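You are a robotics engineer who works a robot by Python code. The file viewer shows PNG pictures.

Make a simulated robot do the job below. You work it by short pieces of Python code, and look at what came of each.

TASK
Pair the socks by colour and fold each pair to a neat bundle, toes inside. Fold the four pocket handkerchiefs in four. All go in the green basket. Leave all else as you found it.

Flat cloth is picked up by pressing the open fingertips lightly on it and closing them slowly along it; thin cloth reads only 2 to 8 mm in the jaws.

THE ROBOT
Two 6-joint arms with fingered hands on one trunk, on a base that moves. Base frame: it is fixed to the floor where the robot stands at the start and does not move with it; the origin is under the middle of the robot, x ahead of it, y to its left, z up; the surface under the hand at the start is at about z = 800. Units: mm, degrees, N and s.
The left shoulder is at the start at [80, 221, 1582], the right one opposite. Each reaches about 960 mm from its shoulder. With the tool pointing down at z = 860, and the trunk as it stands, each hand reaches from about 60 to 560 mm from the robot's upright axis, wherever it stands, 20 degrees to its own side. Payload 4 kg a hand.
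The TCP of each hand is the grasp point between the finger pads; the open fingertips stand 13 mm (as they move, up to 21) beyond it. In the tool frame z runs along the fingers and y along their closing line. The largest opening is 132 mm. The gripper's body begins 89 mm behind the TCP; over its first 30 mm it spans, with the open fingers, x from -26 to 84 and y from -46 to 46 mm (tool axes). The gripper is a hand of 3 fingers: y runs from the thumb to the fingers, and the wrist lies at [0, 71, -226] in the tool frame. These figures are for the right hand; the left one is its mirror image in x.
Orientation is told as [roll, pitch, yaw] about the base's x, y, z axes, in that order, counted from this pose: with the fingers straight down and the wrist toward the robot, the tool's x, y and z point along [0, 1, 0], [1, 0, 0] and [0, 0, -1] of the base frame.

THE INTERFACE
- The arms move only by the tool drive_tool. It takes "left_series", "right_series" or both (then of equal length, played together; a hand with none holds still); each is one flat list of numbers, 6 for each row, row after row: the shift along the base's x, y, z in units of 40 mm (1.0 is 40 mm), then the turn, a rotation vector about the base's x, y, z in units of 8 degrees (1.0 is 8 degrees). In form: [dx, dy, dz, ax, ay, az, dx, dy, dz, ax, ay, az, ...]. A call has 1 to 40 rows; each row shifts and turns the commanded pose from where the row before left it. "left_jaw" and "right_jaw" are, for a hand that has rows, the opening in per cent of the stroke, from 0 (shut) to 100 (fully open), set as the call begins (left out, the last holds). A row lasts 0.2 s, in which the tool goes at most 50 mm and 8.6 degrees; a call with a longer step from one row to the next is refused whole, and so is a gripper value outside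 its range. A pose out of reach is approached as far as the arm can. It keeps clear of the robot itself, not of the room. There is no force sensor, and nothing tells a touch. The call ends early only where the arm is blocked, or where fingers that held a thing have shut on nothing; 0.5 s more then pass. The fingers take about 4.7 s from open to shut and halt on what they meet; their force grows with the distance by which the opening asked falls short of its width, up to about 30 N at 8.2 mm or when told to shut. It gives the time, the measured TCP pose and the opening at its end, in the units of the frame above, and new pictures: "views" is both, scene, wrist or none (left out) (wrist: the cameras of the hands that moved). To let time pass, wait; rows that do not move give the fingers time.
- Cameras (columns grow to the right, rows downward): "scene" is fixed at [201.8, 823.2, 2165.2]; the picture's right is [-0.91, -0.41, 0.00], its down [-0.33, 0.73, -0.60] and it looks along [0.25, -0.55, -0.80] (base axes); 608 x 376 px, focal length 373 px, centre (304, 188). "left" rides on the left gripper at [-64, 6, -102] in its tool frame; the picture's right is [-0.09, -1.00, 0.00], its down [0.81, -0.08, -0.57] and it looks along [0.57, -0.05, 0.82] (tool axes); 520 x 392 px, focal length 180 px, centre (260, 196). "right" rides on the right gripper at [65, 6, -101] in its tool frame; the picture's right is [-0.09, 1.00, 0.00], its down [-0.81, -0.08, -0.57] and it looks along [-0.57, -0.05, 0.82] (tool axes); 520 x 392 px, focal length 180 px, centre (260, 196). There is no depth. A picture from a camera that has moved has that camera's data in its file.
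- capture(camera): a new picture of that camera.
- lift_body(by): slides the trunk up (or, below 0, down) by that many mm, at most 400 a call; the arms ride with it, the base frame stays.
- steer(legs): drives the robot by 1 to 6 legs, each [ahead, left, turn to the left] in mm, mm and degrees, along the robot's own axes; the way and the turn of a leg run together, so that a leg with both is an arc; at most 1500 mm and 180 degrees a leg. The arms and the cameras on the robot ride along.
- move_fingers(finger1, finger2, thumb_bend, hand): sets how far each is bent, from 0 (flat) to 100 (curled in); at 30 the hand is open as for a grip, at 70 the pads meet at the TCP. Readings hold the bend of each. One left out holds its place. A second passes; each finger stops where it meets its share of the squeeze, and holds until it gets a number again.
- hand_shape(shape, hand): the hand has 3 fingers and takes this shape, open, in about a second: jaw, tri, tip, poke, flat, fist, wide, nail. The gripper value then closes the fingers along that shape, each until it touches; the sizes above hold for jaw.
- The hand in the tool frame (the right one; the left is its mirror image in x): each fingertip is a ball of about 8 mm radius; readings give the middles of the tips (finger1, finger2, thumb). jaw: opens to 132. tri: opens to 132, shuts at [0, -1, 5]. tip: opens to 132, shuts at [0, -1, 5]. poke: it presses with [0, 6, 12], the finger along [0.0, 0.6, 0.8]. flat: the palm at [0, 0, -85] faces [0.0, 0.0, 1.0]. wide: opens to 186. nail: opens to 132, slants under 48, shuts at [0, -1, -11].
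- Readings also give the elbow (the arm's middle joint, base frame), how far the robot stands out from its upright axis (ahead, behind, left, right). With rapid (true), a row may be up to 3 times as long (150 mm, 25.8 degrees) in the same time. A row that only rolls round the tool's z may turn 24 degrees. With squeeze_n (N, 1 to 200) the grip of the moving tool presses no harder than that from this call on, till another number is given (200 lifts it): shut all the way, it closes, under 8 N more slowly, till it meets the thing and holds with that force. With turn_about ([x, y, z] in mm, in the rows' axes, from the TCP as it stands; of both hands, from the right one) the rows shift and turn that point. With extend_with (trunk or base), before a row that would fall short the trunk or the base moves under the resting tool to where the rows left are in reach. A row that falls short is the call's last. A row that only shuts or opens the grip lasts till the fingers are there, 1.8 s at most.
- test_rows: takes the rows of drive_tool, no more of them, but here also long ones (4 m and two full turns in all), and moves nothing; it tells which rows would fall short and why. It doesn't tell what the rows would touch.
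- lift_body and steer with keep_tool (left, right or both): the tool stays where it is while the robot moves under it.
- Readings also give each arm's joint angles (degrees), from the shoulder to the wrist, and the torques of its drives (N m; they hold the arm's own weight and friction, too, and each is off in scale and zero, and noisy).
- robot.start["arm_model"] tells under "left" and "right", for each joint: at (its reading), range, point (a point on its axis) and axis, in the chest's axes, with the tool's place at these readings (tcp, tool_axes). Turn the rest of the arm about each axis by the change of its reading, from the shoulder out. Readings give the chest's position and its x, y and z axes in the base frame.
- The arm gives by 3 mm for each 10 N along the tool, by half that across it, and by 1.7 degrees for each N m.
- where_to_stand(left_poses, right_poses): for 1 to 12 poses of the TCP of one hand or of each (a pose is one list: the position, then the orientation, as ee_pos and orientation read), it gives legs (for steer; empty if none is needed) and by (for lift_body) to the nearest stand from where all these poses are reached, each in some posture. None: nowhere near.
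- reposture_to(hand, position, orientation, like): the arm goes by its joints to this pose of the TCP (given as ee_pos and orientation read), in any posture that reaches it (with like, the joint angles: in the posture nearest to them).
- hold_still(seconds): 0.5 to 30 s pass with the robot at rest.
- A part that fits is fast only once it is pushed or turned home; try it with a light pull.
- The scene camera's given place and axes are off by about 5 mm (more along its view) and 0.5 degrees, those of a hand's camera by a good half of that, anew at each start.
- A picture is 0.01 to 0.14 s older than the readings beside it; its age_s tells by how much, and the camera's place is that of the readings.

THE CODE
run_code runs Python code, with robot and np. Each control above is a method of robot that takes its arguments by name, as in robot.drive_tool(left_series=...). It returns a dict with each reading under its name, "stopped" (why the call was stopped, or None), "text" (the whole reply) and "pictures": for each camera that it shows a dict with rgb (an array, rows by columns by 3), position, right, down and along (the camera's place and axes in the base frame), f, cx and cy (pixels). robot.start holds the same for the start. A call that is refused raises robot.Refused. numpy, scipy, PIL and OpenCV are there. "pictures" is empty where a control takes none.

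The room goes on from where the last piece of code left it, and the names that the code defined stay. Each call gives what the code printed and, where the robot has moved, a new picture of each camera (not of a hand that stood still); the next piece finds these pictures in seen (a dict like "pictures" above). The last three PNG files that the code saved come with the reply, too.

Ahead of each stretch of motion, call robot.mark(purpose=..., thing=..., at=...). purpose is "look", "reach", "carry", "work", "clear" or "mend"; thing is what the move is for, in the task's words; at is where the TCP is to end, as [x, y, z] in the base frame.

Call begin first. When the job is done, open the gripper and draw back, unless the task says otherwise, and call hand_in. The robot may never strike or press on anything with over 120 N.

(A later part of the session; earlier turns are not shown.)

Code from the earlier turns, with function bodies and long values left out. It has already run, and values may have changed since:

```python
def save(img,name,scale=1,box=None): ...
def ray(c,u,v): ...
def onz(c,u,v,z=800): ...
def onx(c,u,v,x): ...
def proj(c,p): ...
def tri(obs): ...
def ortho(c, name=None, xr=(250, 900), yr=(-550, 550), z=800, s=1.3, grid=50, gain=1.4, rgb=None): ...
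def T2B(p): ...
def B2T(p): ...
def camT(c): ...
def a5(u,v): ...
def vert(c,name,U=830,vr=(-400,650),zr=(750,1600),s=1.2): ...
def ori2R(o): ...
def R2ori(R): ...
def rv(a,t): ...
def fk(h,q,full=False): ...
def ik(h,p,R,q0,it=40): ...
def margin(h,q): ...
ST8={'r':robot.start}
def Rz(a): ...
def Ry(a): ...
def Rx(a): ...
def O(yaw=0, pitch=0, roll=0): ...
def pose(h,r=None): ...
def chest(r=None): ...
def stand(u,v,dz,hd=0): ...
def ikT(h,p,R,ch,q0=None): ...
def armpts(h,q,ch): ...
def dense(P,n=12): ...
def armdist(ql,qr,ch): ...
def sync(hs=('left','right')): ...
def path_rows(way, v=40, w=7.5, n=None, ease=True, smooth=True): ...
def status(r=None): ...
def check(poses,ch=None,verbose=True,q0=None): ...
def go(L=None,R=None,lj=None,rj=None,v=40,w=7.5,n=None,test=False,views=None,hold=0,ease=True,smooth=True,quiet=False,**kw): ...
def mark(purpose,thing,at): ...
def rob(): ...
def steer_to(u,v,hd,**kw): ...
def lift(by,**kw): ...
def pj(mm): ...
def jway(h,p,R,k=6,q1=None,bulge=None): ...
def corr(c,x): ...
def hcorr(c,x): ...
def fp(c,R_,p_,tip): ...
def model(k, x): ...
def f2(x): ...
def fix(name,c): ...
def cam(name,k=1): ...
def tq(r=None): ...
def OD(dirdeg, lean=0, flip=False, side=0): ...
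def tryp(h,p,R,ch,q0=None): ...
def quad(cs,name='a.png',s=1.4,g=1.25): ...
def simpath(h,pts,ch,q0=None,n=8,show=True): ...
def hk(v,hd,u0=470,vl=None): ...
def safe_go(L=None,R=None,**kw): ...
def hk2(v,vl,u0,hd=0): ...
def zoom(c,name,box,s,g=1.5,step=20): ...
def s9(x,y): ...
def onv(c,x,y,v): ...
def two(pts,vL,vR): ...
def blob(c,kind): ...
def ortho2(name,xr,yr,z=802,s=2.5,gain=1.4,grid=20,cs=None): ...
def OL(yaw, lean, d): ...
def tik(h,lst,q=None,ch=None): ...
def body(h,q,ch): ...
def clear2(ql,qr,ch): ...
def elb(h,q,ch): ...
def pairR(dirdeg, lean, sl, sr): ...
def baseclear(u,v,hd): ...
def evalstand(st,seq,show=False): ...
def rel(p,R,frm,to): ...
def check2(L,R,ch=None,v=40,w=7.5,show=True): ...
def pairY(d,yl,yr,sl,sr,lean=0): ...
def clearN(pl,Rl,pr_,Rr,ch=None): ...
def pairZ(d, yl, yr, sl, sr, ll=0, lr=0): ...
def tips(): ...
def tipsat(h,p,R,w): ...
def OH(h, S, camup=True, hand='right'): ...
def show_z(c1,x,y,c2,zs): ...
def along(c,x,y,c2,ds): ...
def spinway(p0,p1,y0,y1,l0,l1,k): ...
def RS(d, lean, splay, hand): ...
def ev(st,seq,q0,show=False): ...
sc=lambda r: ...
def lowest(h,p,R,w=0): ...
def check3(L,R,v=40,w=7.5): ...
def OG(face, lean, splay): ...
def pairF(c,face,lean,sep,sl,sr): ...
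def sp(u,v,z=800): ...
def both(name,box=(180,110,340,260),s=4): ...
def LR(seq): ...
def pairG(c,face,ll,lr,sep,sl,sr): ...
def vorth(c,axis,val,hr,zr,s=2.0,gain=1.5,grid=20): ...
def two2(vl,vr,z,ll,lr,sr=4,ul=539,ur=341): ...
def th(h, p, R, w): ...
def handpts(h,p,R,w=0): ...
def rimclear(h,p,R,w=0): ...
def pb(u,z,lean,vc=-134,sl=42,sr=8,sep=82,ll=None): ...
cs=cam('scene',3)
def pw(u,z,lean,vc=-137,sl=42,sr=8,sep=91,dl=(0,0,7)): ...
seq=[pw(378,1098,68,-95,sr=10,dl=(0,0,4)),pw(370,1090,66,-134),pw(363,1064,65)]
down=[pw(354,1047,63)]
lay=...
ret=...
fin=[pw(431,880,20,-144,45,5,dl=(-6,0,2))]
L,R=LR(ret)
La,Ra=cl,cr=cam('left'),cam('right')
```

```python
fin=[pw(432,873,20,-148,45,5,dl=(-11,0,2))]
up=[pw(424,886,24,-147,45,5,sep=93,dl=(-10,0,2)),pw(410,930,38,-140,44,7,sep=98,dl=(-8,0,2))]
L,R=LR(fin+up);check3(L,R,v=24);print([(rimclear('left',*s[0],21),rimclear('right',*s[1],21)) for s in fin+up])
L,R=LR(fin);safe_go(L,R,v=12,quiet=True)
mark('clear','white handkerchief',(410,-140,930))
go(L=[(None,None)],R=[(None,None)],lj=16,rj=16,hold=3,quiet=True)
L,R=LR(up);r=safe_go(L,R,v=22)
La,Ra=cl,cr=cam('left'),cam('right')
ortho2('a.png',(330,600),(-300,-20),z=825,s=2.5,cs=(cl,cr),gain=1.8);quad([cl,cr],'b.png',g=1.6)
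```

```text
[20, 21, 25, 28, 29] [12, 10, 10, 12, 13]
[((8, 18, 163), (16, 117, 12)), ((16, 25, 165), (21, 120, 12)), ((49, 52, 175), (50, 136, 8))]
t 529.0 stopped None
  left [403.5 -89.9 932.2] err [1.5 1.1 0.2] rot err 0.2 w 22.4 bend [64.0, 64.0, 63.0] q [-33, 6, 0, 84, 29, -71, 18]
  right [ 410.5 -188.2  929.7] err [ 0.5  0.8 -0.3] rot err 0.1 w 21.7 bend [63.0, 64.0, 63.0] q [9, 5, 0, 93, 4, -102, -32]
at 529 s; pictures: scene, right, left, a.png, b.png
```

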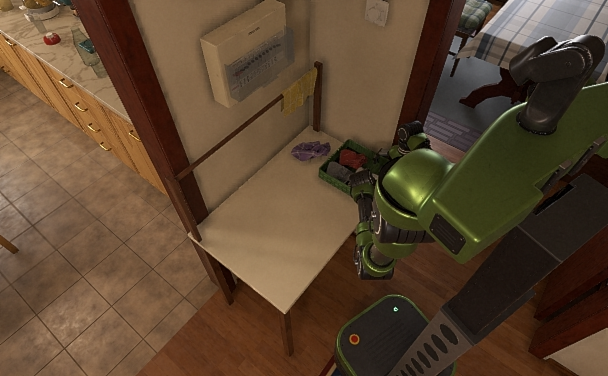

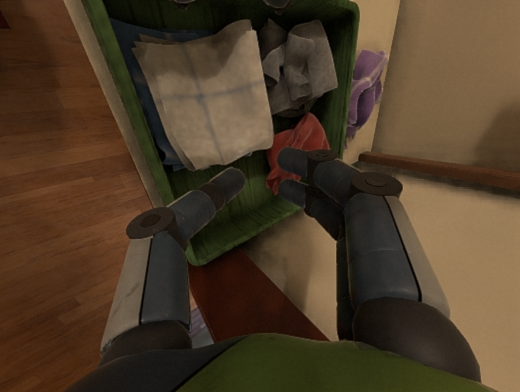

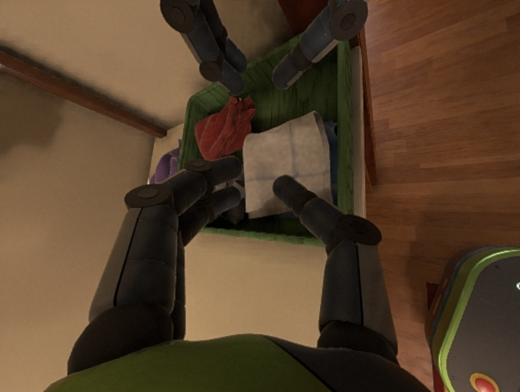

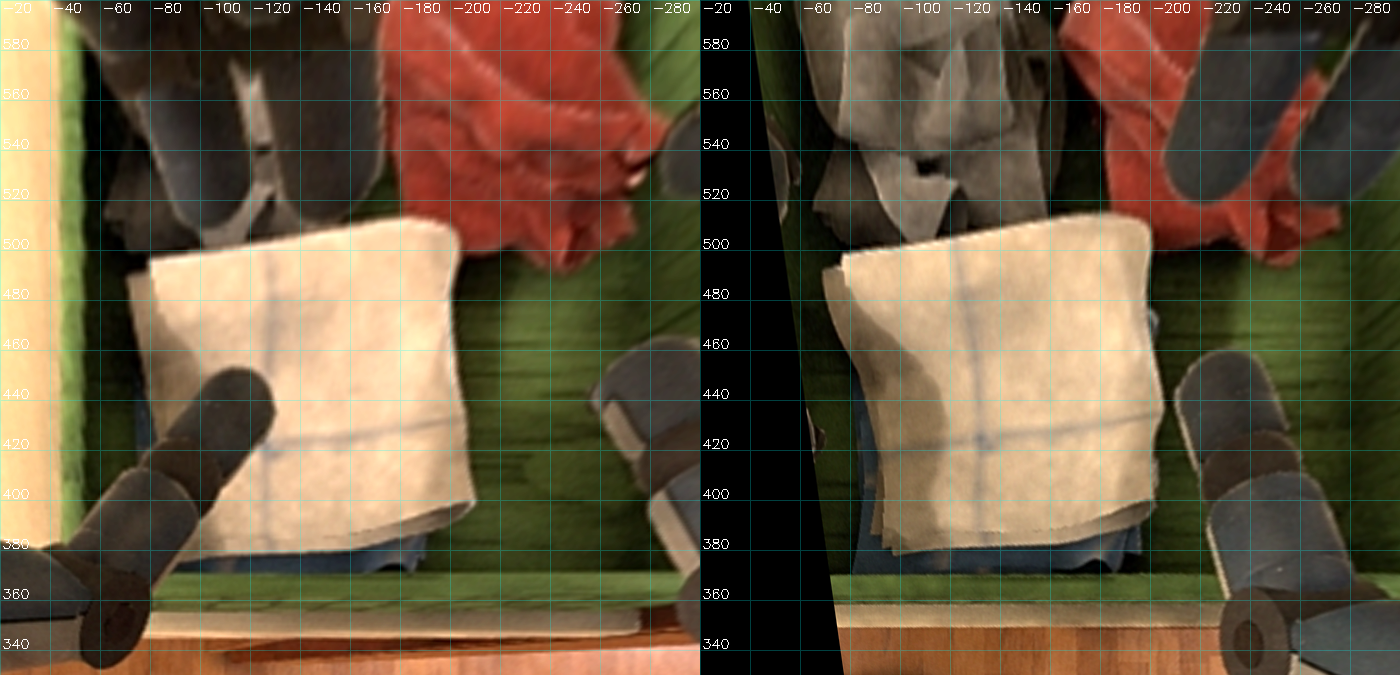

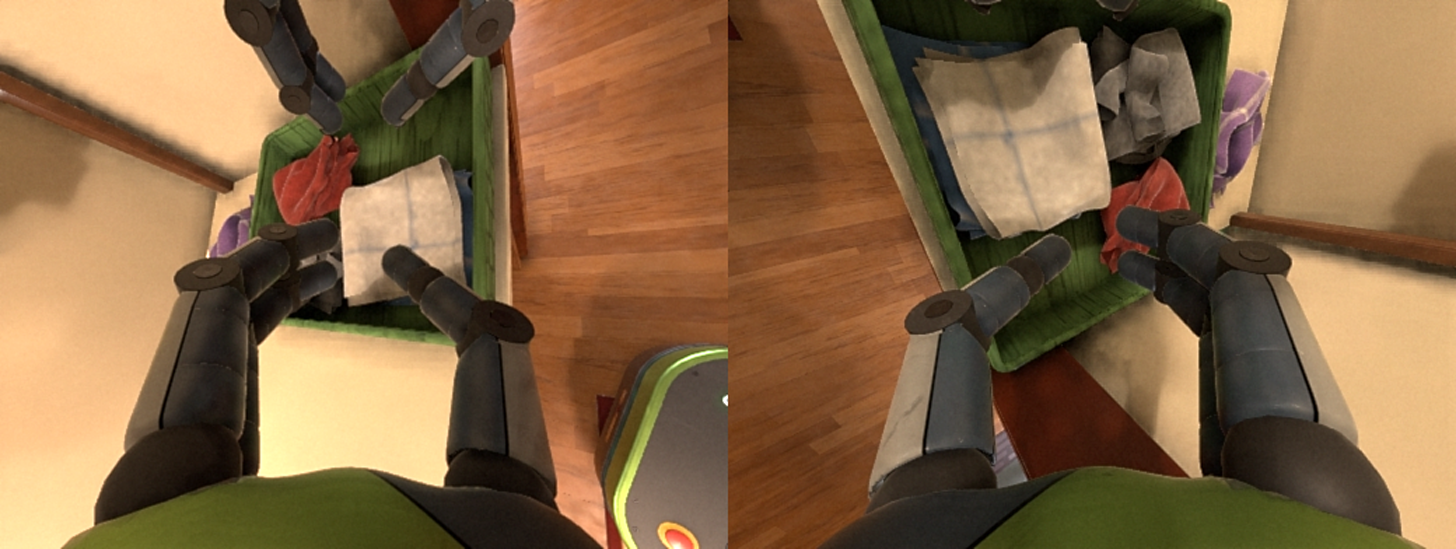

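```python
def wallclear(P):
    u,v,z,r=P.T
    a=np.sqrt(np.maximum(330-u,0)**2+np.maximum(u-415,0)**2+np.maximum(v+287,0)**2)-r
    b=np.sqrt(np.maximum(400-u,0)**2+np.maximum(v+300,0)**2)-r
    return round(min(a.min(),b.min()))
def ev2(st,seq,q0):
    ch=stand(*st);q={'left':q0[0].copy(),'right':q0[1].copy()};E=0;M=999;C=999;W=999
    for (pl,Rl),(pr_,Rr) in seq:
        for h,p,R in(('left',pl,Rl),('right',pr_,Rr)):
            q[h],e=ikT(h,np.array(p,float),R,ch,q[h]);E=max(E,e);M=min(M,margin(h,q[h]))
        C=min(C,clear2(q['left'],q['right'],ch));W=min(W,wallclear(body('right',q['right'],ch)))
    return round(E),round(M),round(C),W
qW=(np.array([-16,14,0,59,-128,-20,131.]),np.array([-17,15,0,56,-129,-22,133.]))
def railseq(face):
    Rr=lambda p:OD(face,p)
    s=[((np.array([818-25,-55,1086-45]),Rr(125)),(np.array([807-25,-216,1089-45]),Rr(125))),((np.array([818,-55,1086]),Rr(125)),(np.array([807,-216,1089]),Rr(125)))]
    return s
for st in [(80,0,0),(80,30,0),(80,60,-5),(80,60,-12),(90,90,-15),(70,-20,0),(100,40,-8)]:
    for face in (0,-8):
        for qq in (qW,(qW[0],np.array([-17,15,0,56,129,-22,-133.]))):
            print(st,round(baseclear(*st)),face,ev2(st+(-70,),railseq(face),qq))
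```

```text
(80, 0, 0) 35 0 (176, 0, 70, 14)
(80, 0, 0) 35 0 (162, 5, 51, 26)
(80, 0, 0) 35 -8 (153, 0, 62, 53)
(80, 0, 0) 35 -8 (172, 0, 42, 51)
(80, 30, 0) 56 0 (191, 0, 75, 8)
(80, 30, 0) 56 0 (165, 5, 53, 32)
(80, 30, 0) 56 -8 (161, 0, 70, 54)
(80, 30, 0) 56 -8 (162, 0, 45, 56)
(80, 60, -5) 78 0 (184, 0, 76, 10)
(80, 60, -5) 78 0 (166, 5, 54, 38)
(80, 60, -5) 78 -8 (166, 5, 76, 50)
(80, 60, -5) 78 -8 (165, 4, 50, 63)
(80, 60, -12) 75 0 (184, 0, 74, 6)
(80, 60, -12) 75 0 (162, 5, 51, 38)
(80, 60, -12) 75 -8 (160, 5, 76, 50)
(80, 60, -12) 75 -8 (160, 5, 48, 63)
(90, 90, -15) 93 0 (187, 0, 73, 1)
(90, 90, -15) 93 0 (159, 6, 51, 44)
(90, 90, -15) 93 -8 (162, 4, 75, 45)
(90, 90, -15) 93 -8 (156, 4, 48, 69)
(70, -20, 0) 18 0 (178, 0, 64, 18)
(70, -20, 0) 18 0 (166, 2, 53, 22)
(70, -20, 0) 18 -8 (160, 0, 55, 49)
(70, -20, 0) 18 -8 (180, 0, 44, 46)
(100, 40, -8) 46 0 (170, 0, 75, 6)
(100, 40, -8) 46 0 (148, 5, 48, 36)
(100, 40, -8) 46 -8 (143, 3, 73, 52)
(100, 40, -8) 46 -8 (145, 3, 46, 60)
at 529 s; pictures: none, as the robot has not moved
```

```python
for st in [(80,10,0),(80,30,0),(80,60,-5),(80,60,-12),(90,90,-15),(100,40,-8),(100,120,-18),(110,140,-18)]:
    for face in (0,-8):
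        print(st,round(baseclear(*st)),face,[ev2((st[0],st[1],-70,st[2]),railseq(face),qq) for qq in (qW,(qW[0],np.array([-17,15,0,56,129,-22,-133.])))])
print({h:[ (j['range']) for j in robot.start['arm_model'][h]['joints']] if 'joints' in robot.start['arm_model'][h] else list(robot.start['arm_model'][h].keys()) for h in('left','right')})
```

```text
(80, 10, 0) 45 0 [(63, 0, 4, 25), (63, 0, -14, 24)]
(80, 10, 0) 45 -8 [(33, 0, -12, 49), (92, 0, -23, 48)]
(80, 30, 0) 56 0 [(68, 0, 14, 15), (46, 0, -7, 24)]
(80, 30, 0) 56 -8 [(36, 2, -9, 55), (78, 0, -26, 53)]
(80, 60, -5) 78 0 [(85, 0, 20, 3), (42, 0, -8, 24)]
(80, 60, -5) 78 -8 [(33, 0, -11, 46), (65, 0, -27, 54)]
(80, 60, -12) 75 0 [(82, 0, 16, 4), (75, 0, -11, 24)]
(80, 60, -12) 75 -8 [(25, 0, -11, 48), (73, 0, -31, 54)]
(90, 90, -15) 93 0 [(994, 0, 35, -8), (994, 0, -8, 24)]
(90, 90, -15) 93 -8 [(42, 0, 0, 34), (56, 0, -30, 55)]
(100, 40, -8) 46 0 [(983, 0, 17, 14), (983, 0, -12, 24)]
(100, 40, -8) 46 -8 [(0, 2, -11, 55), (78, 0, -29, 53)]
(100, 120, -18) 114 0 [(119, 0, 31, -19), (73, 11, -11, 24)]
(100, 120, -18) 114 -8 [(61, 0, 8, 21), (41, 0, -25, 55)]
(110, 140, -18) 125 0 [(132, 0, 35, -20), (21, 16, -11, 24)]
(110, 140, -18) 125 -8 [(988, 0, 21, 13), (988, 0, -16, 55)]
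{'left': ['at', 'range', 'point', 'axis', 'slides', 'tcp', 'tool_axes'], 'right': ['at', 'range', 'point', 'axis', 'slides', 'tcp', 'tool_axes']}
at 529 s; pictures: none, as the robot has not moved
```

```python
print(robot.start['arm_model']['left']['range'],robot.start['arm_model']['right']['range'])
def iks(h,p,R,ch):
    out=[]
    for q5 in(-150,-110,-60,0,60,110,150):
        for q6 in (-25,25):
            q,e=ikT(h,np.array(p,float),R,ch,np.array([-15,15,0,60,q5,q6,-q5],float))
            if e<1 and not any(np.abs(q-o).max()<3 for o in out): out.append(q)
    return out
for st in [(80,10,0),(85,40,-5),(100,70,-12),(105,120,-18)]:
    ch=stand(st[0],st[1],-70,st[2])
    for sl,sr in [(20,0),(30,0),(30,-6)]:
        a=iks('left',(818,-55,1086),OG(0,125,-sl),ch);b=iks('right',(807,-216,1089),OG(0,125,sr),ch)
        print(st,round(baseclear(*st)),sl,sr,[(x.round().astype(int).tolist(),y.round().astype(int).tolist(),round(clear2(x,y,ch)),wallclear(body('right',y,ch))) for x in a for y in b if x[5]<0 and y[5]<0])
```

```text
[[-107.0, 107.0], [-66.0, 124.0], [0.0, 0.0], [2.0, 147.0], [-164.0, 164.0], [-115.0, 115.0], [-172.0, 172.0]] [[-107.0, 107.0], [-66.0, 124.0], [0.0, 0.0], [2.0, 147.0], [-164.0, 164.0], [-115.0, 115.0], [-172.0, 172.0]]
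(80, 10, 0) 45 20 0 []
(80, 10, 0) 45 30 0 []
(80, 10, 0) 45 30 -6 []
(85, 40, -5) 57 20 0 [([-25, 24, 0, 45, -134, -21, 126], [1, 14, 0, 57, 157, -14, -157], 27, 24)]
(85, 40, -5) 57 30 0 [([-21, 21, 0, 50, -163, -10, 147], [1, 14, 0, 57, 157, -14, -157], 49, 24)]
(85, 40, -5) 57 30 -6 []
(100, 70, -12) 69 20 0 [([-23, 17, 0, 54, -120, -22, 112], [-3, 17, 0, 53, 149, -17, -150], 28, 24)]
(100, 70, -12) 69 30 0 [([-18, 15, 0, 59, -134, -10, 118], [-3, 17, 0, 53, 149, -17, -150], 49, 24)]
(100, 70, -12) 69 30 -6 []
(105, 120, -18) 111 20 0 [([-22, 18, 0, 54, -113, -27, 106], [-4, 23, 0, 44, 141, -22, -144], 27, 24)]
(105, 120, -18) 111 30 0 [([-17, 15, 0, 60, -117, -14, 102], [-4, 23, 0, 44, 141, -22, -144], 49, 24)]
(105, 120, -18) 111 30 -6 [([-17, 15, 0, 60, -117, -14, 102], [-7, 22, 0, 46, 159, -18, -156], 39, 48)]
at 529 s; pictures: none, as the robot has not moved
```

```python
frm=rob();to=(100,70,-12)
lookL=(np.array([745,-42,1030.]),OG(0,116,-22));lookR=(np.array([735,-208,1030.]),OG(0,116,2))
aL=rel(*lookL,to,frm);aR=rel(*lookR,to,frm);print(aL[0].round(),aR[0].round())
Ls=[((440,-60,990),OG(-2,58,-34)),((510,-10,1020),OG(-4,88,-24)),aL]
Rs=[((435,-180,985),OG(-2,58,6)),((495,-150,1018),OG(-4,88,5)),aR]
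check3(Ls,Rs)
rows,poses=path_rows({'left':Ls,'right':Rs})
ch=chest();q={h:np.array(ST8['r'][h+'_joint angles'],float) for h in('left','right')}
for i in range(len(poses['left'])):
    for h in q: q[h],e=ikT(h,*poses[h][i],ch,q[h])
    print(q['left'].round().astype(int).tolist(),q['right'].round().astype(int).tolist(),wallclear(body('right',q['right'],ch)),rimclear('right',*poses['right'][i],22))
print([ (round(baseclear(*(np.array(frm)+(np.array(to)-frm)*t)))) for t in np.linspace(0,1,6)])
print([wallclear(body('right',q['right'],stand(s[0],s[1],-70,s[2]))) for s in [np.array(frm)+(np.array(to)-frm)*t for t in np.linspace(0,1,6)]])
```

```text
[ 577.   39. 1030.] [ 548. -125. 1030.]
[29, 29, 28, 28, 28, 26, 25, 26, 29, 33, 37, 40] [15, 19, 25, 32, 41, 46, 49, 53, 58, 63, 66, 50]
[-36, 7, 0, 85, 24, -71, 22] [12, 4, 0, 95, 6, -100, -33] 14 (59, 140, 11)
[-37, 5, 0, 90, 16, -71, 25] [12, 2, 0, 99, 9, -96, -33] 24 (76, 146, 20)
[-38, 4, 0, 94, 8, -71, 27] [12, -1, 0, 102, 12, -90, -32] 36 (85, 149, 32)
[-39, 3, 0, 95, 1, -68, 29] [12, -3, 0, 103, 15, -83, -32] 48 (89, 147, 44)
[-39, 1, 0, 95, -6, -63, 30] [11, -4, 0, 103, 18, -74, -33] 60 (94, 143, 55)
[-39, 0, 0, 94, -14, -58, 33] [10, -6, 0, 101, 20, -65, -33] 70 (102, 137, 66)
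[-38, 0, 0, 92, -22, -52, 36] [8, -6, 0, 98, 24, -55, -35] 80 (113, 131, 76)
[-37, 0, 0, 89, -30, -45, 40] [6, -6, 0, 94, 28, -44, -37] 89 (120, 125, 85)
[-34, -1, 0, 85, -39, -37, 45] [3, -5, 0, 89, 34, -32, -41] 98 (113, 120, 95)
[-31, 0, 0, 80, -53, -28, 54] [1, -3, 0, 82, 46, -21, -52] 107 (107, 116, 104)
[-28, 2, 0, 74, -76, -22, 73] [-2, 0, 0, 74, 80, -12, -84] 116 (94, 102, 114)
[-26, 3, 0, 70, -92, -20, 88] [-3, 2, 0, 69, 114, -11, -117] 121 (82, 91, 119)
[149, 149, 157, 157, 113, 69]
[132, 109, 86, 65, 51, 34]
at 529 s; pictures: none, as the robot has not moved
```

```python
mark('reach','yellow handkerchief',(740,-125,1030))
safe_go(Ls,Rs,lj=34,rj=34,quiet=True)
steer_to(*to)
La,Ra=cl,cr=cam('left'),cam('right');cs=cam('scene',3)
quad([cl,cr],'a.png');zoom(cs,'b.png',(260,50,360,170),7,1.5,10)
```

```text
check rows 12 err {'left': np.float64(0.2), 'right': np.float64(0.1)} margin {'left': 44, 'right': 15} armdist 102 {'left': [-26, 3, 0, 70, -92, -20, 88], 'right': [-3, 2, 0, 69, 114, -11, -117]}
NOT MOVED
 right hand would fall short: row 12 (row 12: the arm can't take that pose from this posture; short by 5.0 mm and 2.0 degrees; another posture of the arm reaches the last pose; with extend_with the robot looks for a place from which the rows are in reach)
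left fingertips at the last pose, as now bent (base frame): [[559.0, -107.0, 1047.0], [574.0, -89.0, 1052.0], [582.0, -104.0, 1014.0]]
right fingertips at the last pose, as now bent (base frame): [[504.0, -237.0, 1049.0], [496.0, -260.0, 1050.0], [515.0, -254.0, 1014.0]]
Traceback (most recent call last):
  File "code206", line 2, in <module>
    safe_go(Ls,Rs,lj=34,rj=34,quiet=True)
    ~~~~~~~^^^^^^^^^^^^^^^^^^^^^^^^^^^^^^
  File "code54", line 9, in safe_go
    check(poses);print('NOT MOVED\n',t);raise RuntimeError('short')
                                        ^^^^^^^^^^^^^^^^^^^^^^^^^^^
RuntimeError: short
at 529 s; pictures: scene
```

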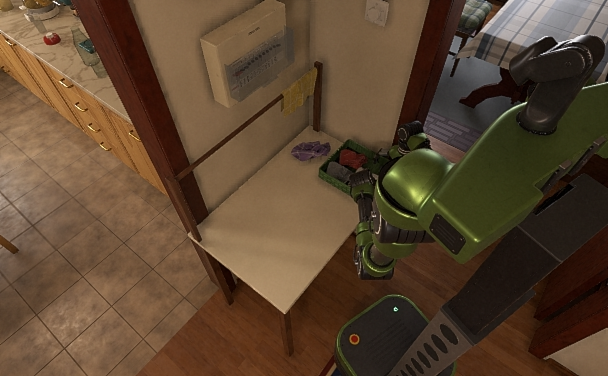

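```python
def trows(L,R,**kw):
    way={}
    if L is not None: way['left']=L
    if R is not None: way['right']=R
    rows,poses=path_rows(way,kw.get('v',40),kw.get('w',7.5),kw.get('n'))
    return robot.test_rows(**{h+'_series':rows[h][:40].ravel().tolist() for h in rows})['text'].split('\n')[0]
for sr,vv in [(2,-208),(5,-204),(7,-200)]:
    lookR=(np.array([735,vv,1030.]),OG(0,116,sr));lookL=(np.array([745,-40,1030.]),OG(0,116,-22))
    aL=rel(*lookL,to,frm);aR=rel(*lookR,to,frm)
    Ls=[((440,-60,990),OG(-2,58,-34)),((510,-10,1020),OG(-4,88,-24)),aL]
    Rs=[((435,-180,985),OG(-2,58,6)),((495,-146,1018),OG(-4,88,8)),aR]
    print(sr,trows(Ls,Rs),'|',trows(Ls,Rs,w=6),rimclear('right',*lookR,44))
```

```text
2 right hand would fall short: row 12 (row 12: the arm can't take that pose from this posture; short by 4.0 mm and 2.0 degrees; another posture of the arm reaches the last pose; with extend_with the robot looks for a place from which the rows are in reach) | every row is in reach (130, 139, 9)
5 every row is in reach | every row is in reach (131, 139, 1)
7 every row is in reach | every row is in reach (132, 138, -3)
at 529 s; pictures: scene
```

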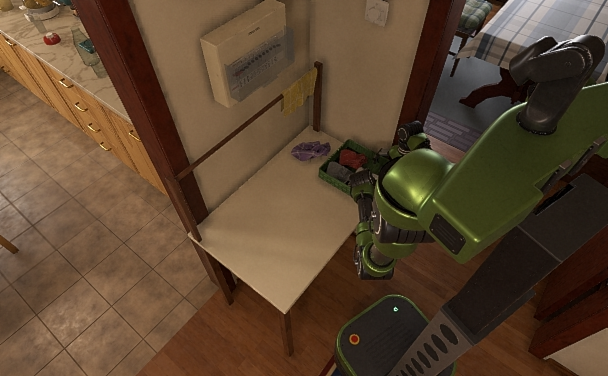

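```python
lookR=(np.array([735,-203,1030.]),OG(0,116,2));lookL=(np.array([745,-40,1030.]),OG(0,116,-22))
aL=rel(*lookL,to,frm);aR=rel(*lookR,to,frm)
Ls=[((440,-60,990),OG(-2,58,-34)),((510,-10,1020),OG(-4,88,-24)),aL]
Rs=[((435,-180,985),OG(-2,58,6)),((495,-146,1018),OG(-4,88,8)),aR]
mark('reach','yellow handkerchief',(740,-122,1030))
safe_go(Ls,Rs,lj=34,rj=34,w=6,quiet=True)
steer_to(*to)
La,Ra=cl,cr=cam('left'),cam('right');cs=cam('scene',3)
quad([cl,cr],'a.png');zoom(cs,'b.png',(260,50,360,170),7,1.5,10)
```

```text
robot [105.8  65.9 -11.9]
t 535.4 stopped None
  left [ 748.5  -39.7 1030.3] err [0. 0. 0.] rot err 0.0 w 45.6 bend [56.0, 56.0, 56.0] q [-24, 2, 0, 72, -94, -18, 89]
  right [ 737.  -203.2 1030.1] err [0. 0. 0.] rot err 0.0 w 45.2 bend [56.0, 56.0, 56.0] q [-6, 2, 0, 71, 118, -8, -122]
at 535 s; pictures: scene, right, left, a.png, b.png
```

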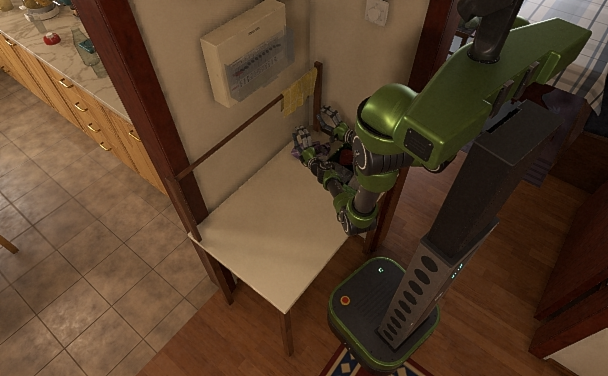

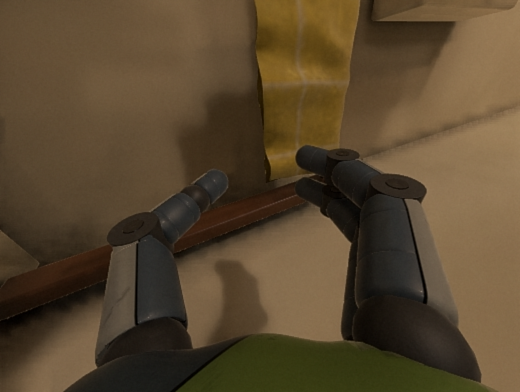

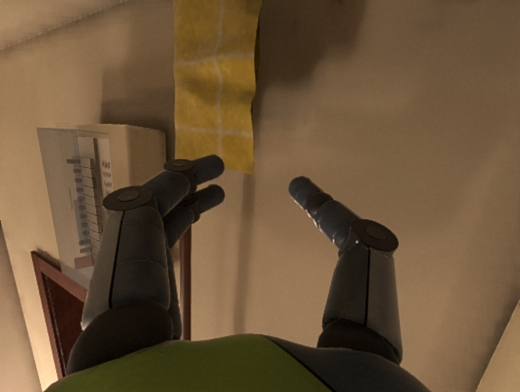

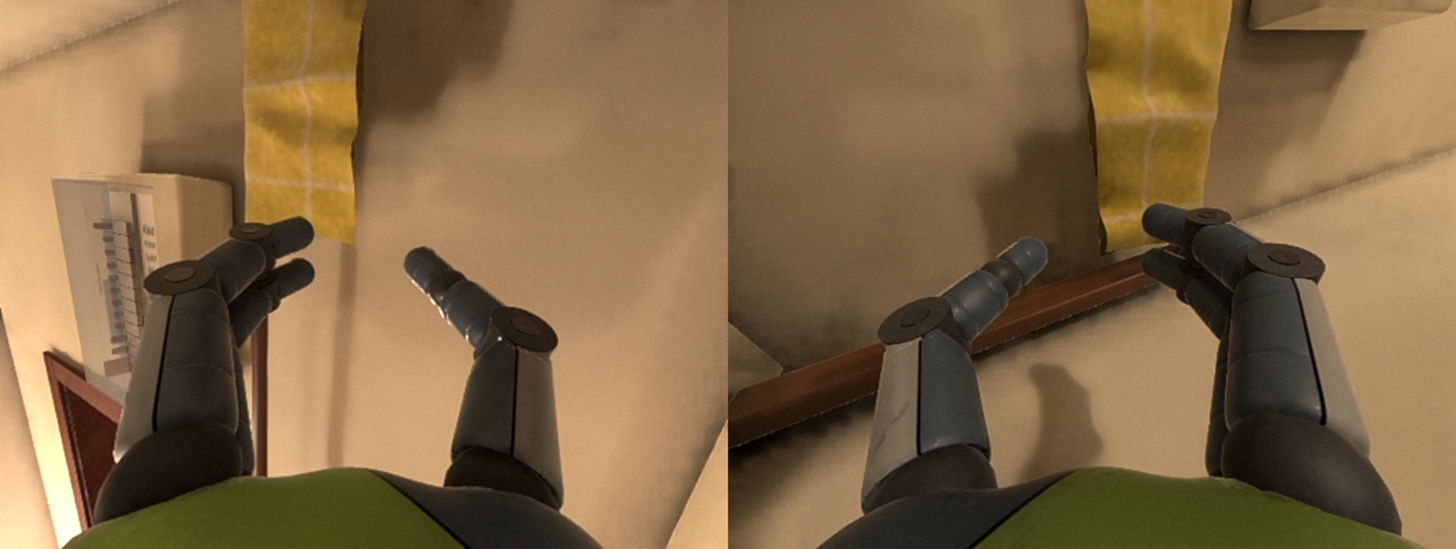

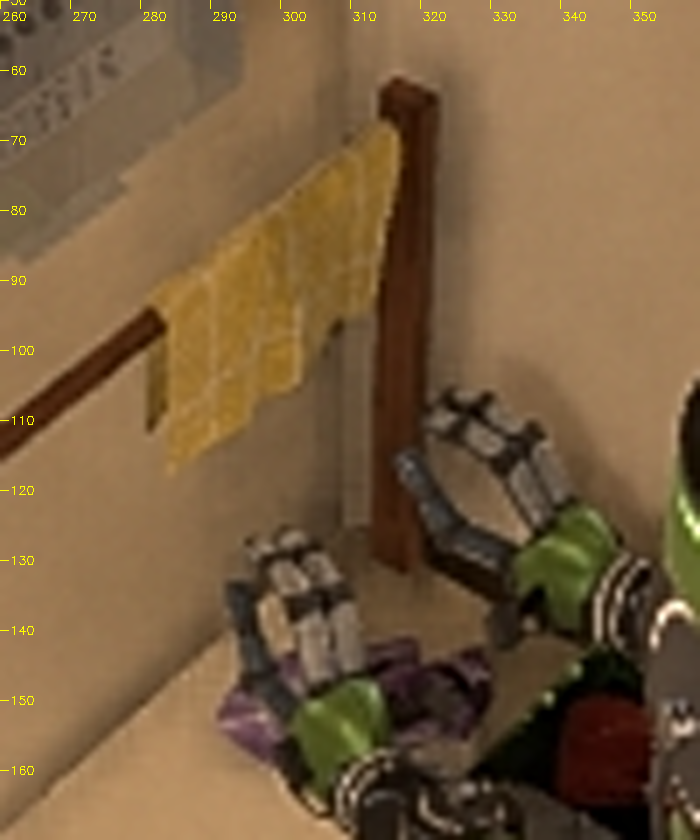

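```python
zoom(cl,'a.png',(190,90,290,200),7,1.8,10);zoom(cr,'b.png',(235,90,335,200),7,2.2,10)
print('L',tri([(cl,253.5,174.5),(cs,283.6,117.8)]))
print('R',tri([(cr,271,180.5),(cs,312.6,95.3)]))
print('Rback',tri([(cr,268,182),(cs,308.3,97.5)]))
```

```text
L (array([ 821.42698739,  -40.01810452, 1068.036128  ]), [np.float64(1.1760017889731231), np.float64(1.1760017889729832)])
R (array([ 809.73559868, -240.94513907, 1069.92799532]), [np.float64(7.47475262550926), np.float64(7.474752625509302)])
Rback (array([ 816.58119996, -234.12489731, 1063.35126298]), [np.float64(17.931521436152902), np.float64(17.931521436152888)])
at 535 s; pictures: a.png, b.png
```

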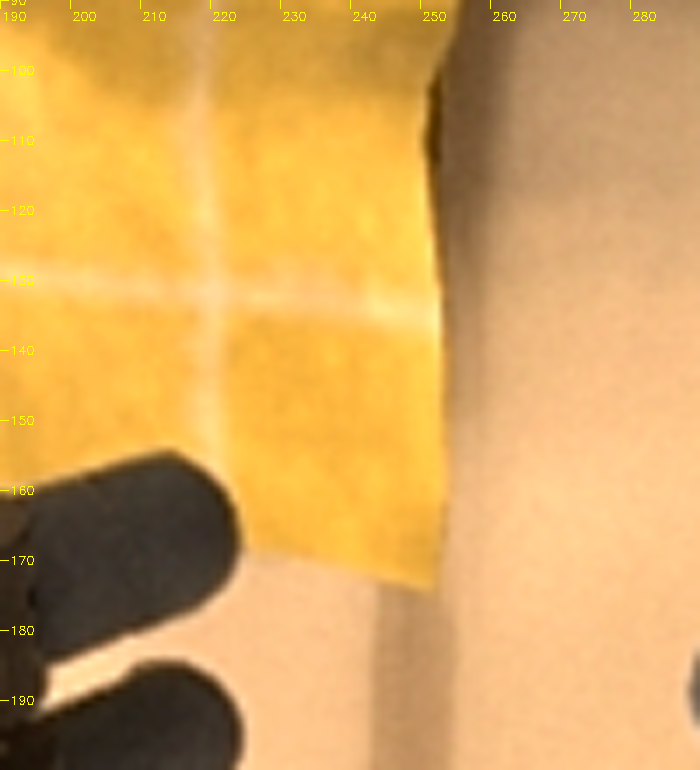

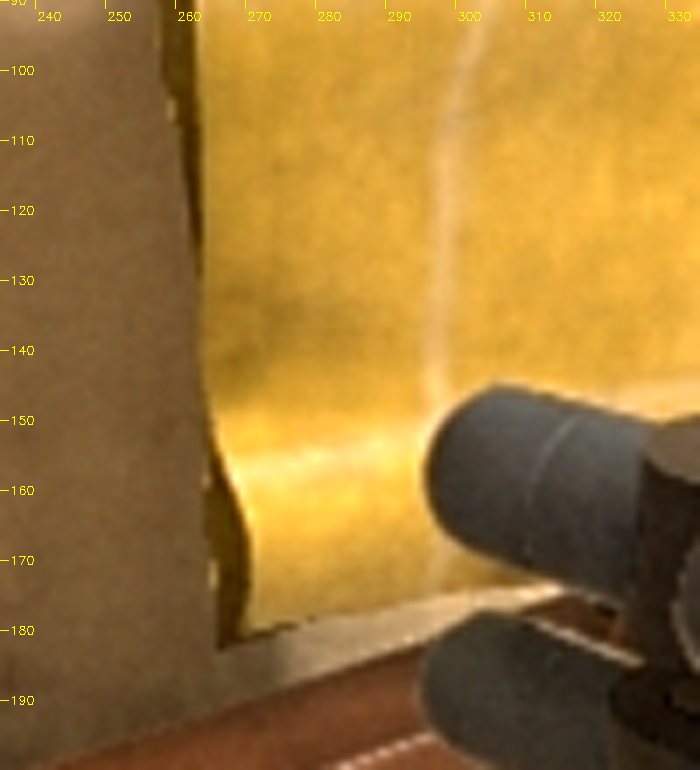

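```python
for u in (800,810,820,830,840,850):
    p=onx(cr,270.5,180.2,u);print(u,p.round(),proj(cs,p)[0].round(1),'| back',onx(cr,266,182.5,u).round(),proj(cs,onx(cr,266,182.5,u))[0].round(1),'| line',onx(cr,267.5,157.5,u).round())
print(onx(cs,316.5,68,828).round(),onx(cs,281.5,93.5,828).round())
zoom(cs,'a.png',(295,60,330,115),16,1.7,5)
```

```text
800 [ 800. -243. 1069.] [316.1  95.5] | back [ 800. -244. 1063.] [316.2  96.4] | line [ 800. -216. 1067.]
810 [ 810. -249. 1074.] [315.2  93.1] | back [ 810. -250. 1068.] [315.3  94. ] | line [ 810. -220. 1072.]
820 [ 820. -255. 1079.] [314.2  90.6] | back [ 820. -256. 1072.] [314.3  91.6] | line [ 820. -224. 1077.]
830 [ 830. -261. 1084.] [313.3  88.2] | back [ 830. -262. 1077.] [313.4  89.3] | line [ 830. -229. 1082.]
840 [ 840. -267. 1089.] [312.3  85.7] | back [ 840. -268. 1082.] [312.5  86.9] | line [ 840. -233. 1087.]
850 [ 850. -273. 1094.] [311.4  83.3] | back [ 850. -274. 1086.] [311.6  84.5] | line [ 850. -237. 1092.]
[ 828. -279. 1181.] [ 828.  -45. 1192.]
at 535 s; pictures: a.png
```

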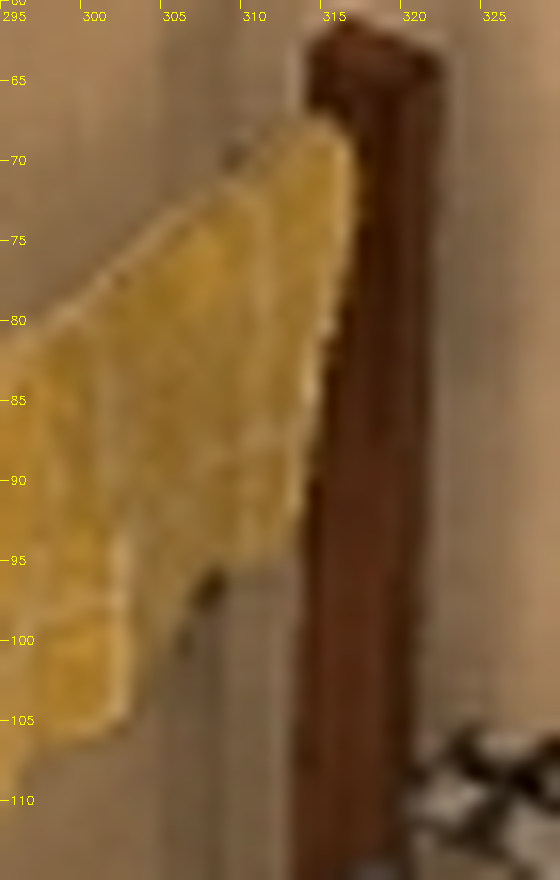

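```python
ch=chest();qr0=np.array(ST8['r']['right_joint angles'],float);ql0=np.array(ST8['r']['left_joint angles'],float)
for lean in (120,125):
  for sr in (0,-3,-5,-7,-9):
    p=np.array([814,-236,1090.]);R_=OG(0,lean,sr)
    b=[y for y in iks('right',p,R_,ch) if y[5]<0]
    a=[x for x in iks('left',(821,-54,1084),OG(0,125,-16),ch) if x[5]<0]
    print(lean,sr,[(y.round().astype(int).tolist(),wallclear(body('right',y,ch)),round(clear2(a[0],y,ch))) for y in b],a[0].round())
```

```text
120 0 [([-2, 13, 0, 63, 109, -10, -111], 4, 42)] [ -24.   16.    0.   56. -115.  -26.  111.]
120 -3 [([-4, 13, 0, 64, 119, -7, -118], 16, 37)] [ -24.   16.    0.   56. -115.  -26.  111.]
120 -5 [([-5, 13, 0, 64, 131, -5, -129], 23, 34)] [ -24.   16.    0.   56. -115.  -26.  111.]
120 -7 [([-6, 13, 0, 64, 160, -3, -156], 31, 31)] [ -24.   16.    0.   56. -115.  -26.  111.]
120 -9 [([-7, 13, 0, 64, -150, -3, 155], 39, 29)] [ -24.   16.    0.   56. -115.  -26.  111.]
125 0 [([-2, 16, 0, 56, 143, -16, -145], 4, 40)] [ -24.   16.    0.   56. -115.  -26.  111.]
125 -3 [([-4, 16, 0, 57, 155, -14, -154], 16, 36)] [ -24.   16.    0.   56. -115.  -26.  111.]
125 -5 [] [ -24.   16.    0.   56. -115.  -26.  111.]
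125 -7 [] [ -24.   16.    0.   56. -115.  -26.  111.]
125 -9 [] [ -24.   16.    0.   56. -115.  -26.  111.]
at 535 s; pictures: none, as the robot has not moved
```

```python
gL=np.array([821,-54,1084.]);gR=np.array([813,-236,1091.]);RL=OG(0,124,-16);RR=OG(0,121,-4)
Ls=[(gL+[-25,0,-42],OG(0,121,-18)),(gL+[-8,0,-27],RL)]
Rs=[(gR+[-28,6,-44],OG(0,118,-2)),(gR+[-8,0,-27],OG(0,120,-3.5))]
def qpath(Ls,Rs,**kw):
    rows,poses=path_rows({'left':Ls,'right':Rs},kw.get('v',40),kw.get('w',7.5))
    ch=chest();q={h:np.array(ST8['r'][h+'_joint angles'],float) for h in('left','right')}
    for i in range(len(poses['left'])):
        for h in q: q[h],e=ikT(h,*poses[h][i],ch,q[h])
        print(q['left'].round().astype(int).tolist(),q['right'].round().astype(int).tolist(),'wall',wallclear(body('right',q['right'],ch)),'arms',round(clear2(q['left'],q['right'],ch)))
qpath(Ls+[(gL,RL)],Rs+[(gR,RR)],v=18)
print(trows(Ls+[(gL,RL)],Rs+[(gR,RR)],v=18))
cr0,cl0=cr,cl
mark('reach','yellow handkerchief',(gL+gR)/2)
r=safe_go(Ls,Rs,v=18)
La,Ra=cl,cr=cam('left'),cam('right');cs=cam('scene',3)
both('a.png',(170,80,370,240),3.5 if False else 4)
```

```text
[-25, 5, 0, 68, -96, -20, 92] [-4, 3, 0, 68, 117, -10, -120] wall 26 arms 37
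[-25, 8, 0, 63, -103, -22, 99] [-3, 6, 0, 66, 122, -10, -125] wall 22 arms 36
[-25, 11, 0, 59, -109, -23, 105] [-3, 8, 0, 64, 127, -10, -129] wall 19 arms 35
[-25, 13, 0, 55, -114, -25, 110] [-3, 10, 0, 62, 132, -10, -133] wall 18 arms 36
[-24, 16, 0, 52, -119, -27, 116] [-3, 12, 0, 59, 140, -10, -140] wall 17 arms 37
[-24, 17, 0, 51, -120, -28, 117] [-4, 13, 0, 59, 145, -9, -144] wall 18 arms 36
[-24, 16, 0, 55, -115, -26, 111] [-4, 13, 0, 61, 141, -8, -139] wall 19 arms 35
[-24, 16, 0, 57, -111, -25, 107] [-4, 13, 0, 63, 136, -7, -134] wall 20 arms 35
every row is in reach
t 537.6 stopped None
  left [ 813.5  -54.7 1056.9] err [ 0.5 -0.7 -0.1] rot err 0.3 w 45.6 bend [56.0, 56.0, 56.0] q [-23, 15, 0, 53, -123, -27, 120]
  right [ 805.4 -237.4 1064.1] err [ 0.4 -1.4  0.1] rot err 0.2 w 45.2 bend [56.0, 56.0, 56.0] q [-6, 12, 0, 60, 153, -8, -152]
at 538 s; pictures: scene, right, left, a.png
```

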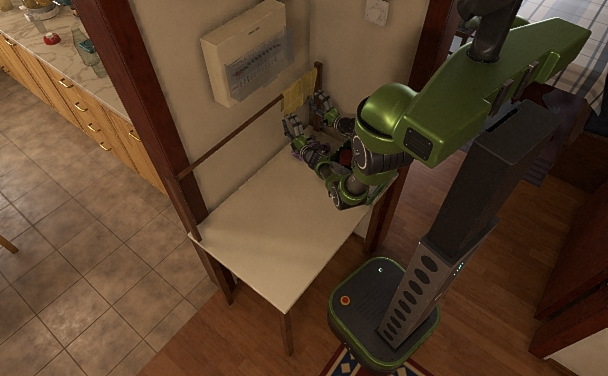

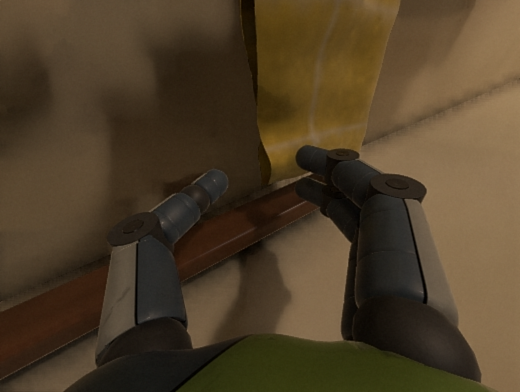

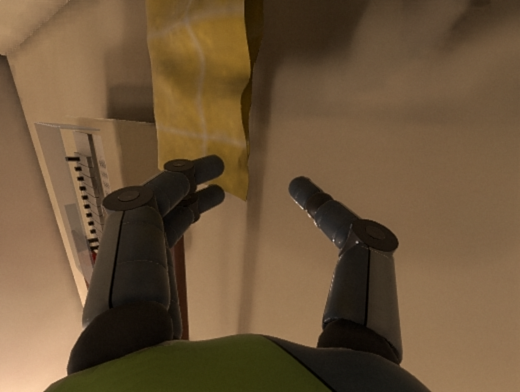

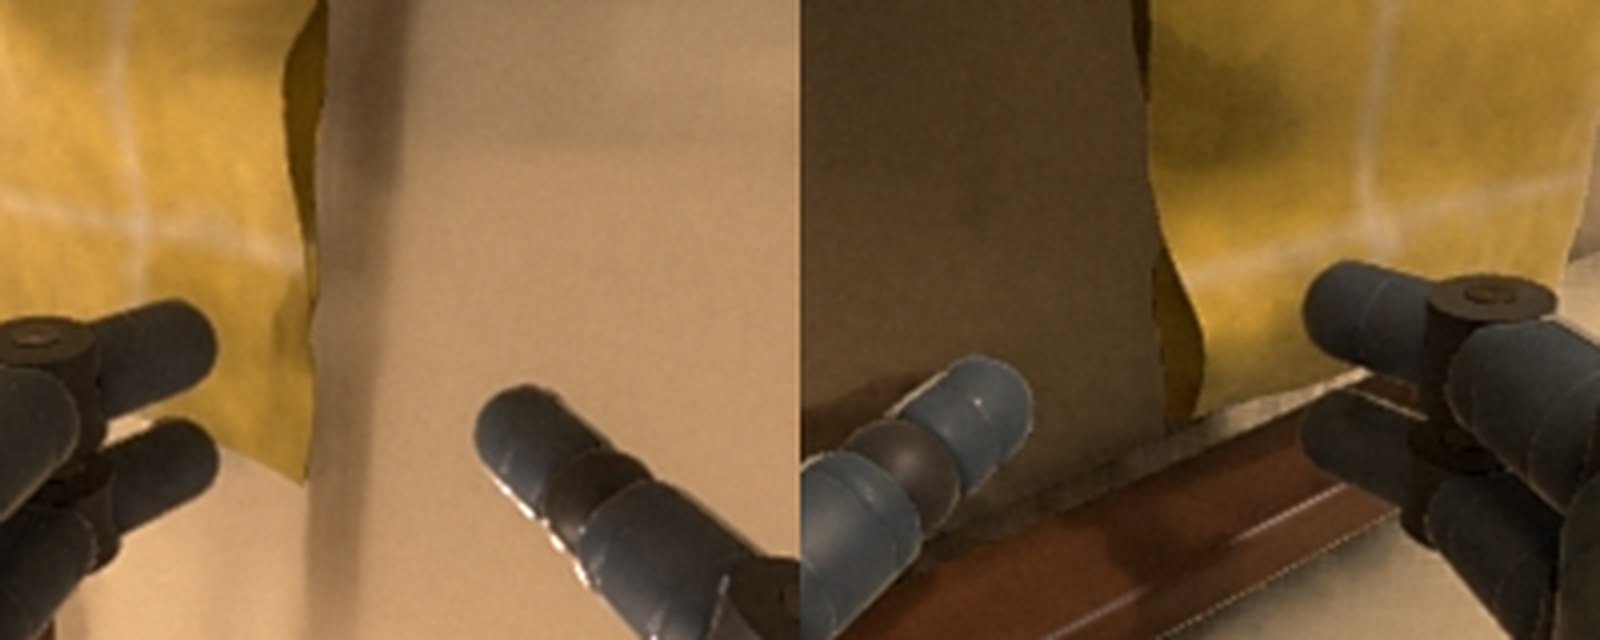

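```python
print('L',tri([(cl0,252.8,174.5),(cl,246.3,201.3)]),tri([(cl0,252.8,174.5),(cl,246.3,201.3),(cs,283.6,117.8)]))
print('Lline',tri([(cl0,253,135.5),(cl,245,147)]))
print('R',tri([(cr0,270.5,180.2),(cr,269.5,184)]),tri([(cr0,270.5,180.2),(cr,269.5,184),(cs,313.5,93.5)]))
print('Rline',tri([(cr0,267.5,157.5),(cr,267,151)]))
print('Rx',tri([(cr0,297,152),(cr,312,136)]))
print('Rback',tri([(cr0,266,182.5),(cr,262,187.5)]))
for u in (810,820,830,840,850,860): print(u,onx(cr,269.5,184,u).round(),onx(cr0,270.5,180.2,u).round())
tips()
```

```text
L (array([ 819.07756469,  -39.31746017, 1067.16369916]), [np.float64(0.12966290917711867), np.float64(0.12966290917704545)]) (array([ 820.77048982,  -39.35928104, 1068.58389191]), [np.float64(0.7308124340254919), np.float64(0.7595262291940019), np.float64(1.3239675570193121)])
Lline (array([ 813.3441222 ,  -80.5707234 , 1067.46565277]), [np.float64(0.061764554824352245), np.float64(0.061764554824450826)])
R (array([ 822.24778874, -256.10719628, 1080.0254997 ]), [np.float64(0.005689199480614424), np.float64(0.00568919948075635)]) (array([ 812.49389936, -246.66393364, 1073.4365729 ]), [np.float64(3.195055389330884), np.float64(1.3243931333191072), np.float64(4.497069747102486)])
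Rline (array([ 801.60603213, -216.29049512, 1068.1779095 ]), [np.float64(0.15879701913871705), np.float64(0.15879701913884275)])
Rx (array([ 812.92870692, -223.55859455, 1113.42858538]), [np.float64(0.7519186134683027), np.float64(0.7519186134683029)])
Rback (array([ 826.67867283, -260.00627676, 1075.29261881]), [np.float64(0.21588477908186668), np.float64(0.21588477908187023)])
810 [ 810. -246. 1073.] [ 810. -249. 1074.]
820 [ 820. -254. 1079.] [ 820. -255. 1079.]
830 [ 830. -262. 1084.] [ 830. -261. 1084.]
840 [ 840. -270. 1090.] [ 840. -267. 1089.]
850 [ 850. -278. 1096.] [ 850. -273. 1094.]
860 [ 860. -287. 1102.] [ 860. -279. 1099.]
left [[-12.0, 30.6, 3.9], [11.0, 30.1, 5.0], [0.2, -32.0, 4.0]] [[796.6, -67.2, 1082.5], [803.1, -45.4, 1086.2], [834.7, -55.7, 1032.6]]
right [[11.2, 31.1, 5.1], [-12.5, 30.5, 5.3], [-0.7, -31.7, 3.8]] [[795.0, -226.6, 1094.0], [794.2, -250.3, 1092.8], [824.5, -238.3, 1038.5]]
at 538 s; pictures: none, as the robot has not moved
```

```python
gL=np.array([817,-53.5,1084.]);gR=np.array([806,-236.5,1089.]);RR=OG(0,120.5,-3.5)
r=safe_go([(gL,RL)],[(gR,RR)],v=12)
La,Ra=cl,cr=cam('left'),cam('right')
both('a.png',(170,80,370,240),4)
```

```text
t 539.8 stopped None
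  left [ 817.1  -54.5 1084.5] err [ 0.1 -1.   0.5] rot err 0.3 w 45.6 bend [56.0, 56.0, 56.0] q [-22, 13, 0, 61, -112, -24, 108]
  right [ 806.3 -236.9 1089.6] err [ 0.3 -0.4  0.6] rot err 0.3 w 45.2 bend [56.0, 56.0, 56.0] q [-6, 11, 0, 66, 133, -5, -132]
at 540 s; pictures: scene, right, left, a.png
```

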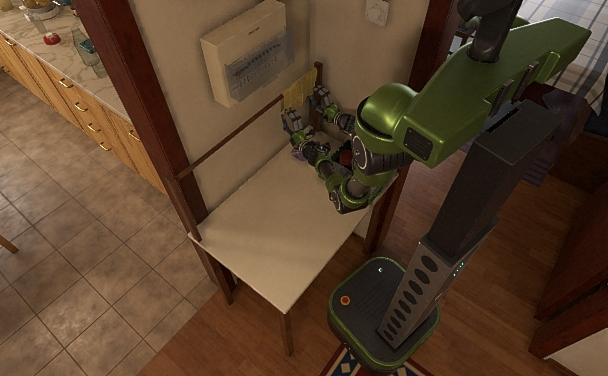

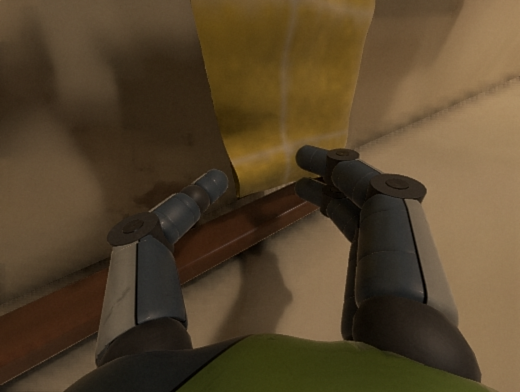

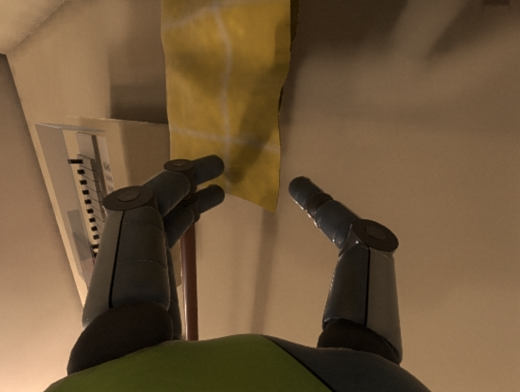

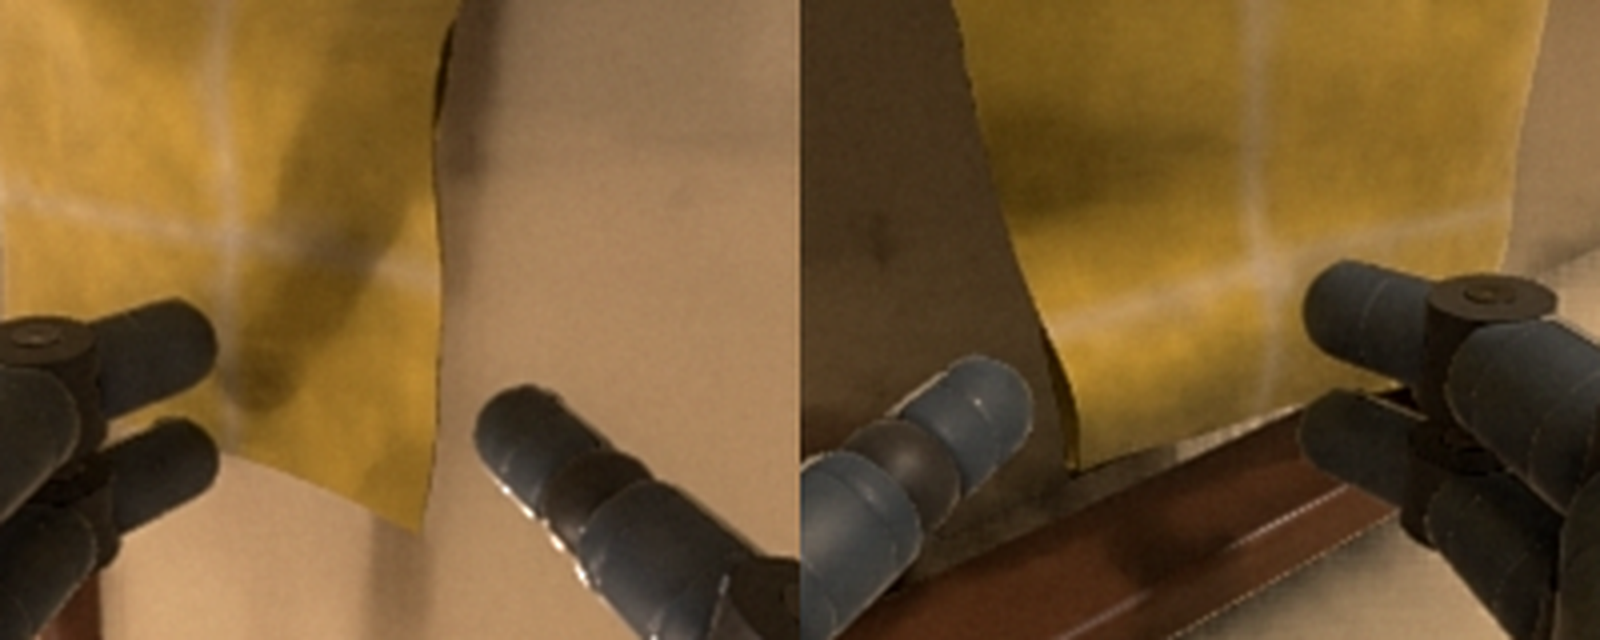

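```python
print('L',tri([(cl0,252.8,174.5),(cl,274.3,213)]))
print('R',tri([(cr0,270.5,180.2),(cr,239.8,197)]))
print('Rline',tri([(cr0,267.5,157.5),(cr,231,164)]))
print('Rback',tri([(cr0,266,182.5),(cr,236.5,198.5)]))
tips()
```

```text
L (array([ 818.78358906,  -39.25268971, 1067.47327591]), [np.float64(0.5180998996306313), np.float64(0.5180998996306889)])
R (array([ 820.51785947, -254.37513514, 1078.4255578 ]), [np.float64(0.8020126656062473), np.float64(0.8020126656063608)])
Rline (array([ 815.75279072, -222.63160051, 1075.12639123]), [np.float64(0.18228421436129802), np.float64(0.18228421436123904)])
Rback (array([ 833.97147297, -264.49995481, 1078.99283161]), [np.float64(0.08155100545856893), np.float64(0.08155100545847065)])
left [[-12.0, 30.6, 3.9], [11.0, 30.1, 5.0], [0.2, -32.0, 4.0]] [[800.2, -67.1, 1110.1], [806.6, -45.3, 1113.8], [838.3, -55.5, 1060.2]]
right [[11.2, 31.1, 5.1], [-12.5, 30.5, 5.3], [-0.7, -31.7, 3.8]] [[795.5, -226.1, 1119.4], [794.8, -249.8, 1118.1], [825.7, -237.7, 1064.2]]
at 540 s; pictures: none, as the robot has not moved
```

```python
gR=np.array([813,-238,1092.]);gL=np.array([817.5,-53,1083.5])
mark('reach','yellow handkerchief',(gL+gR)/2)
r=go([(gL,RL)],[(gR,RR)],n=1,quiet=True)
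r=go(L=[(None,None)],R=[(None,None)],lj=0,rj=0,hold=6)
La,Ra=cl,cr=cam('left'),cam('right');tips()
both('a.png',(170,80,370,240),4)
```

```text
t 544.7 stopped None
  left [ 818.2  -54.1 1084.7] err [ 0.7 -1.1  1.2] rot err 0.3 w 0.0 bend [71.0, 72.0, 70.0] q [-22, 13, 0, 60, -112, -24, 108]
  right [ 812.7 -238.2 1092.4] err [-0.3 -0.2  0.4] rot err 0.3 w 0.0 bend [72.0, 71.0, 71.0] q [-6, 12, 0, 66, 131, -5, -130]
left [[-12.9, 3.8, 5.7], [12.1, 2.7, 5.0], [0.1, -1.6, 4.5]] [[817.6, -68.0, 1089.0], [823.4, -43.8, 1091.5], [822.7, -55.2, 1085.8]]
right [[11.5, 3.3, 6.1], [-11.6, 4.8, 6.2], [0.6, -5.8, 3.7]] [[816.9, -227.1, 1098.7], [815.0, -250.2, 1099.3], [818.9, -237.8, 1089.3]]
at 545 s; pictures: scene, right, left, a.png
```

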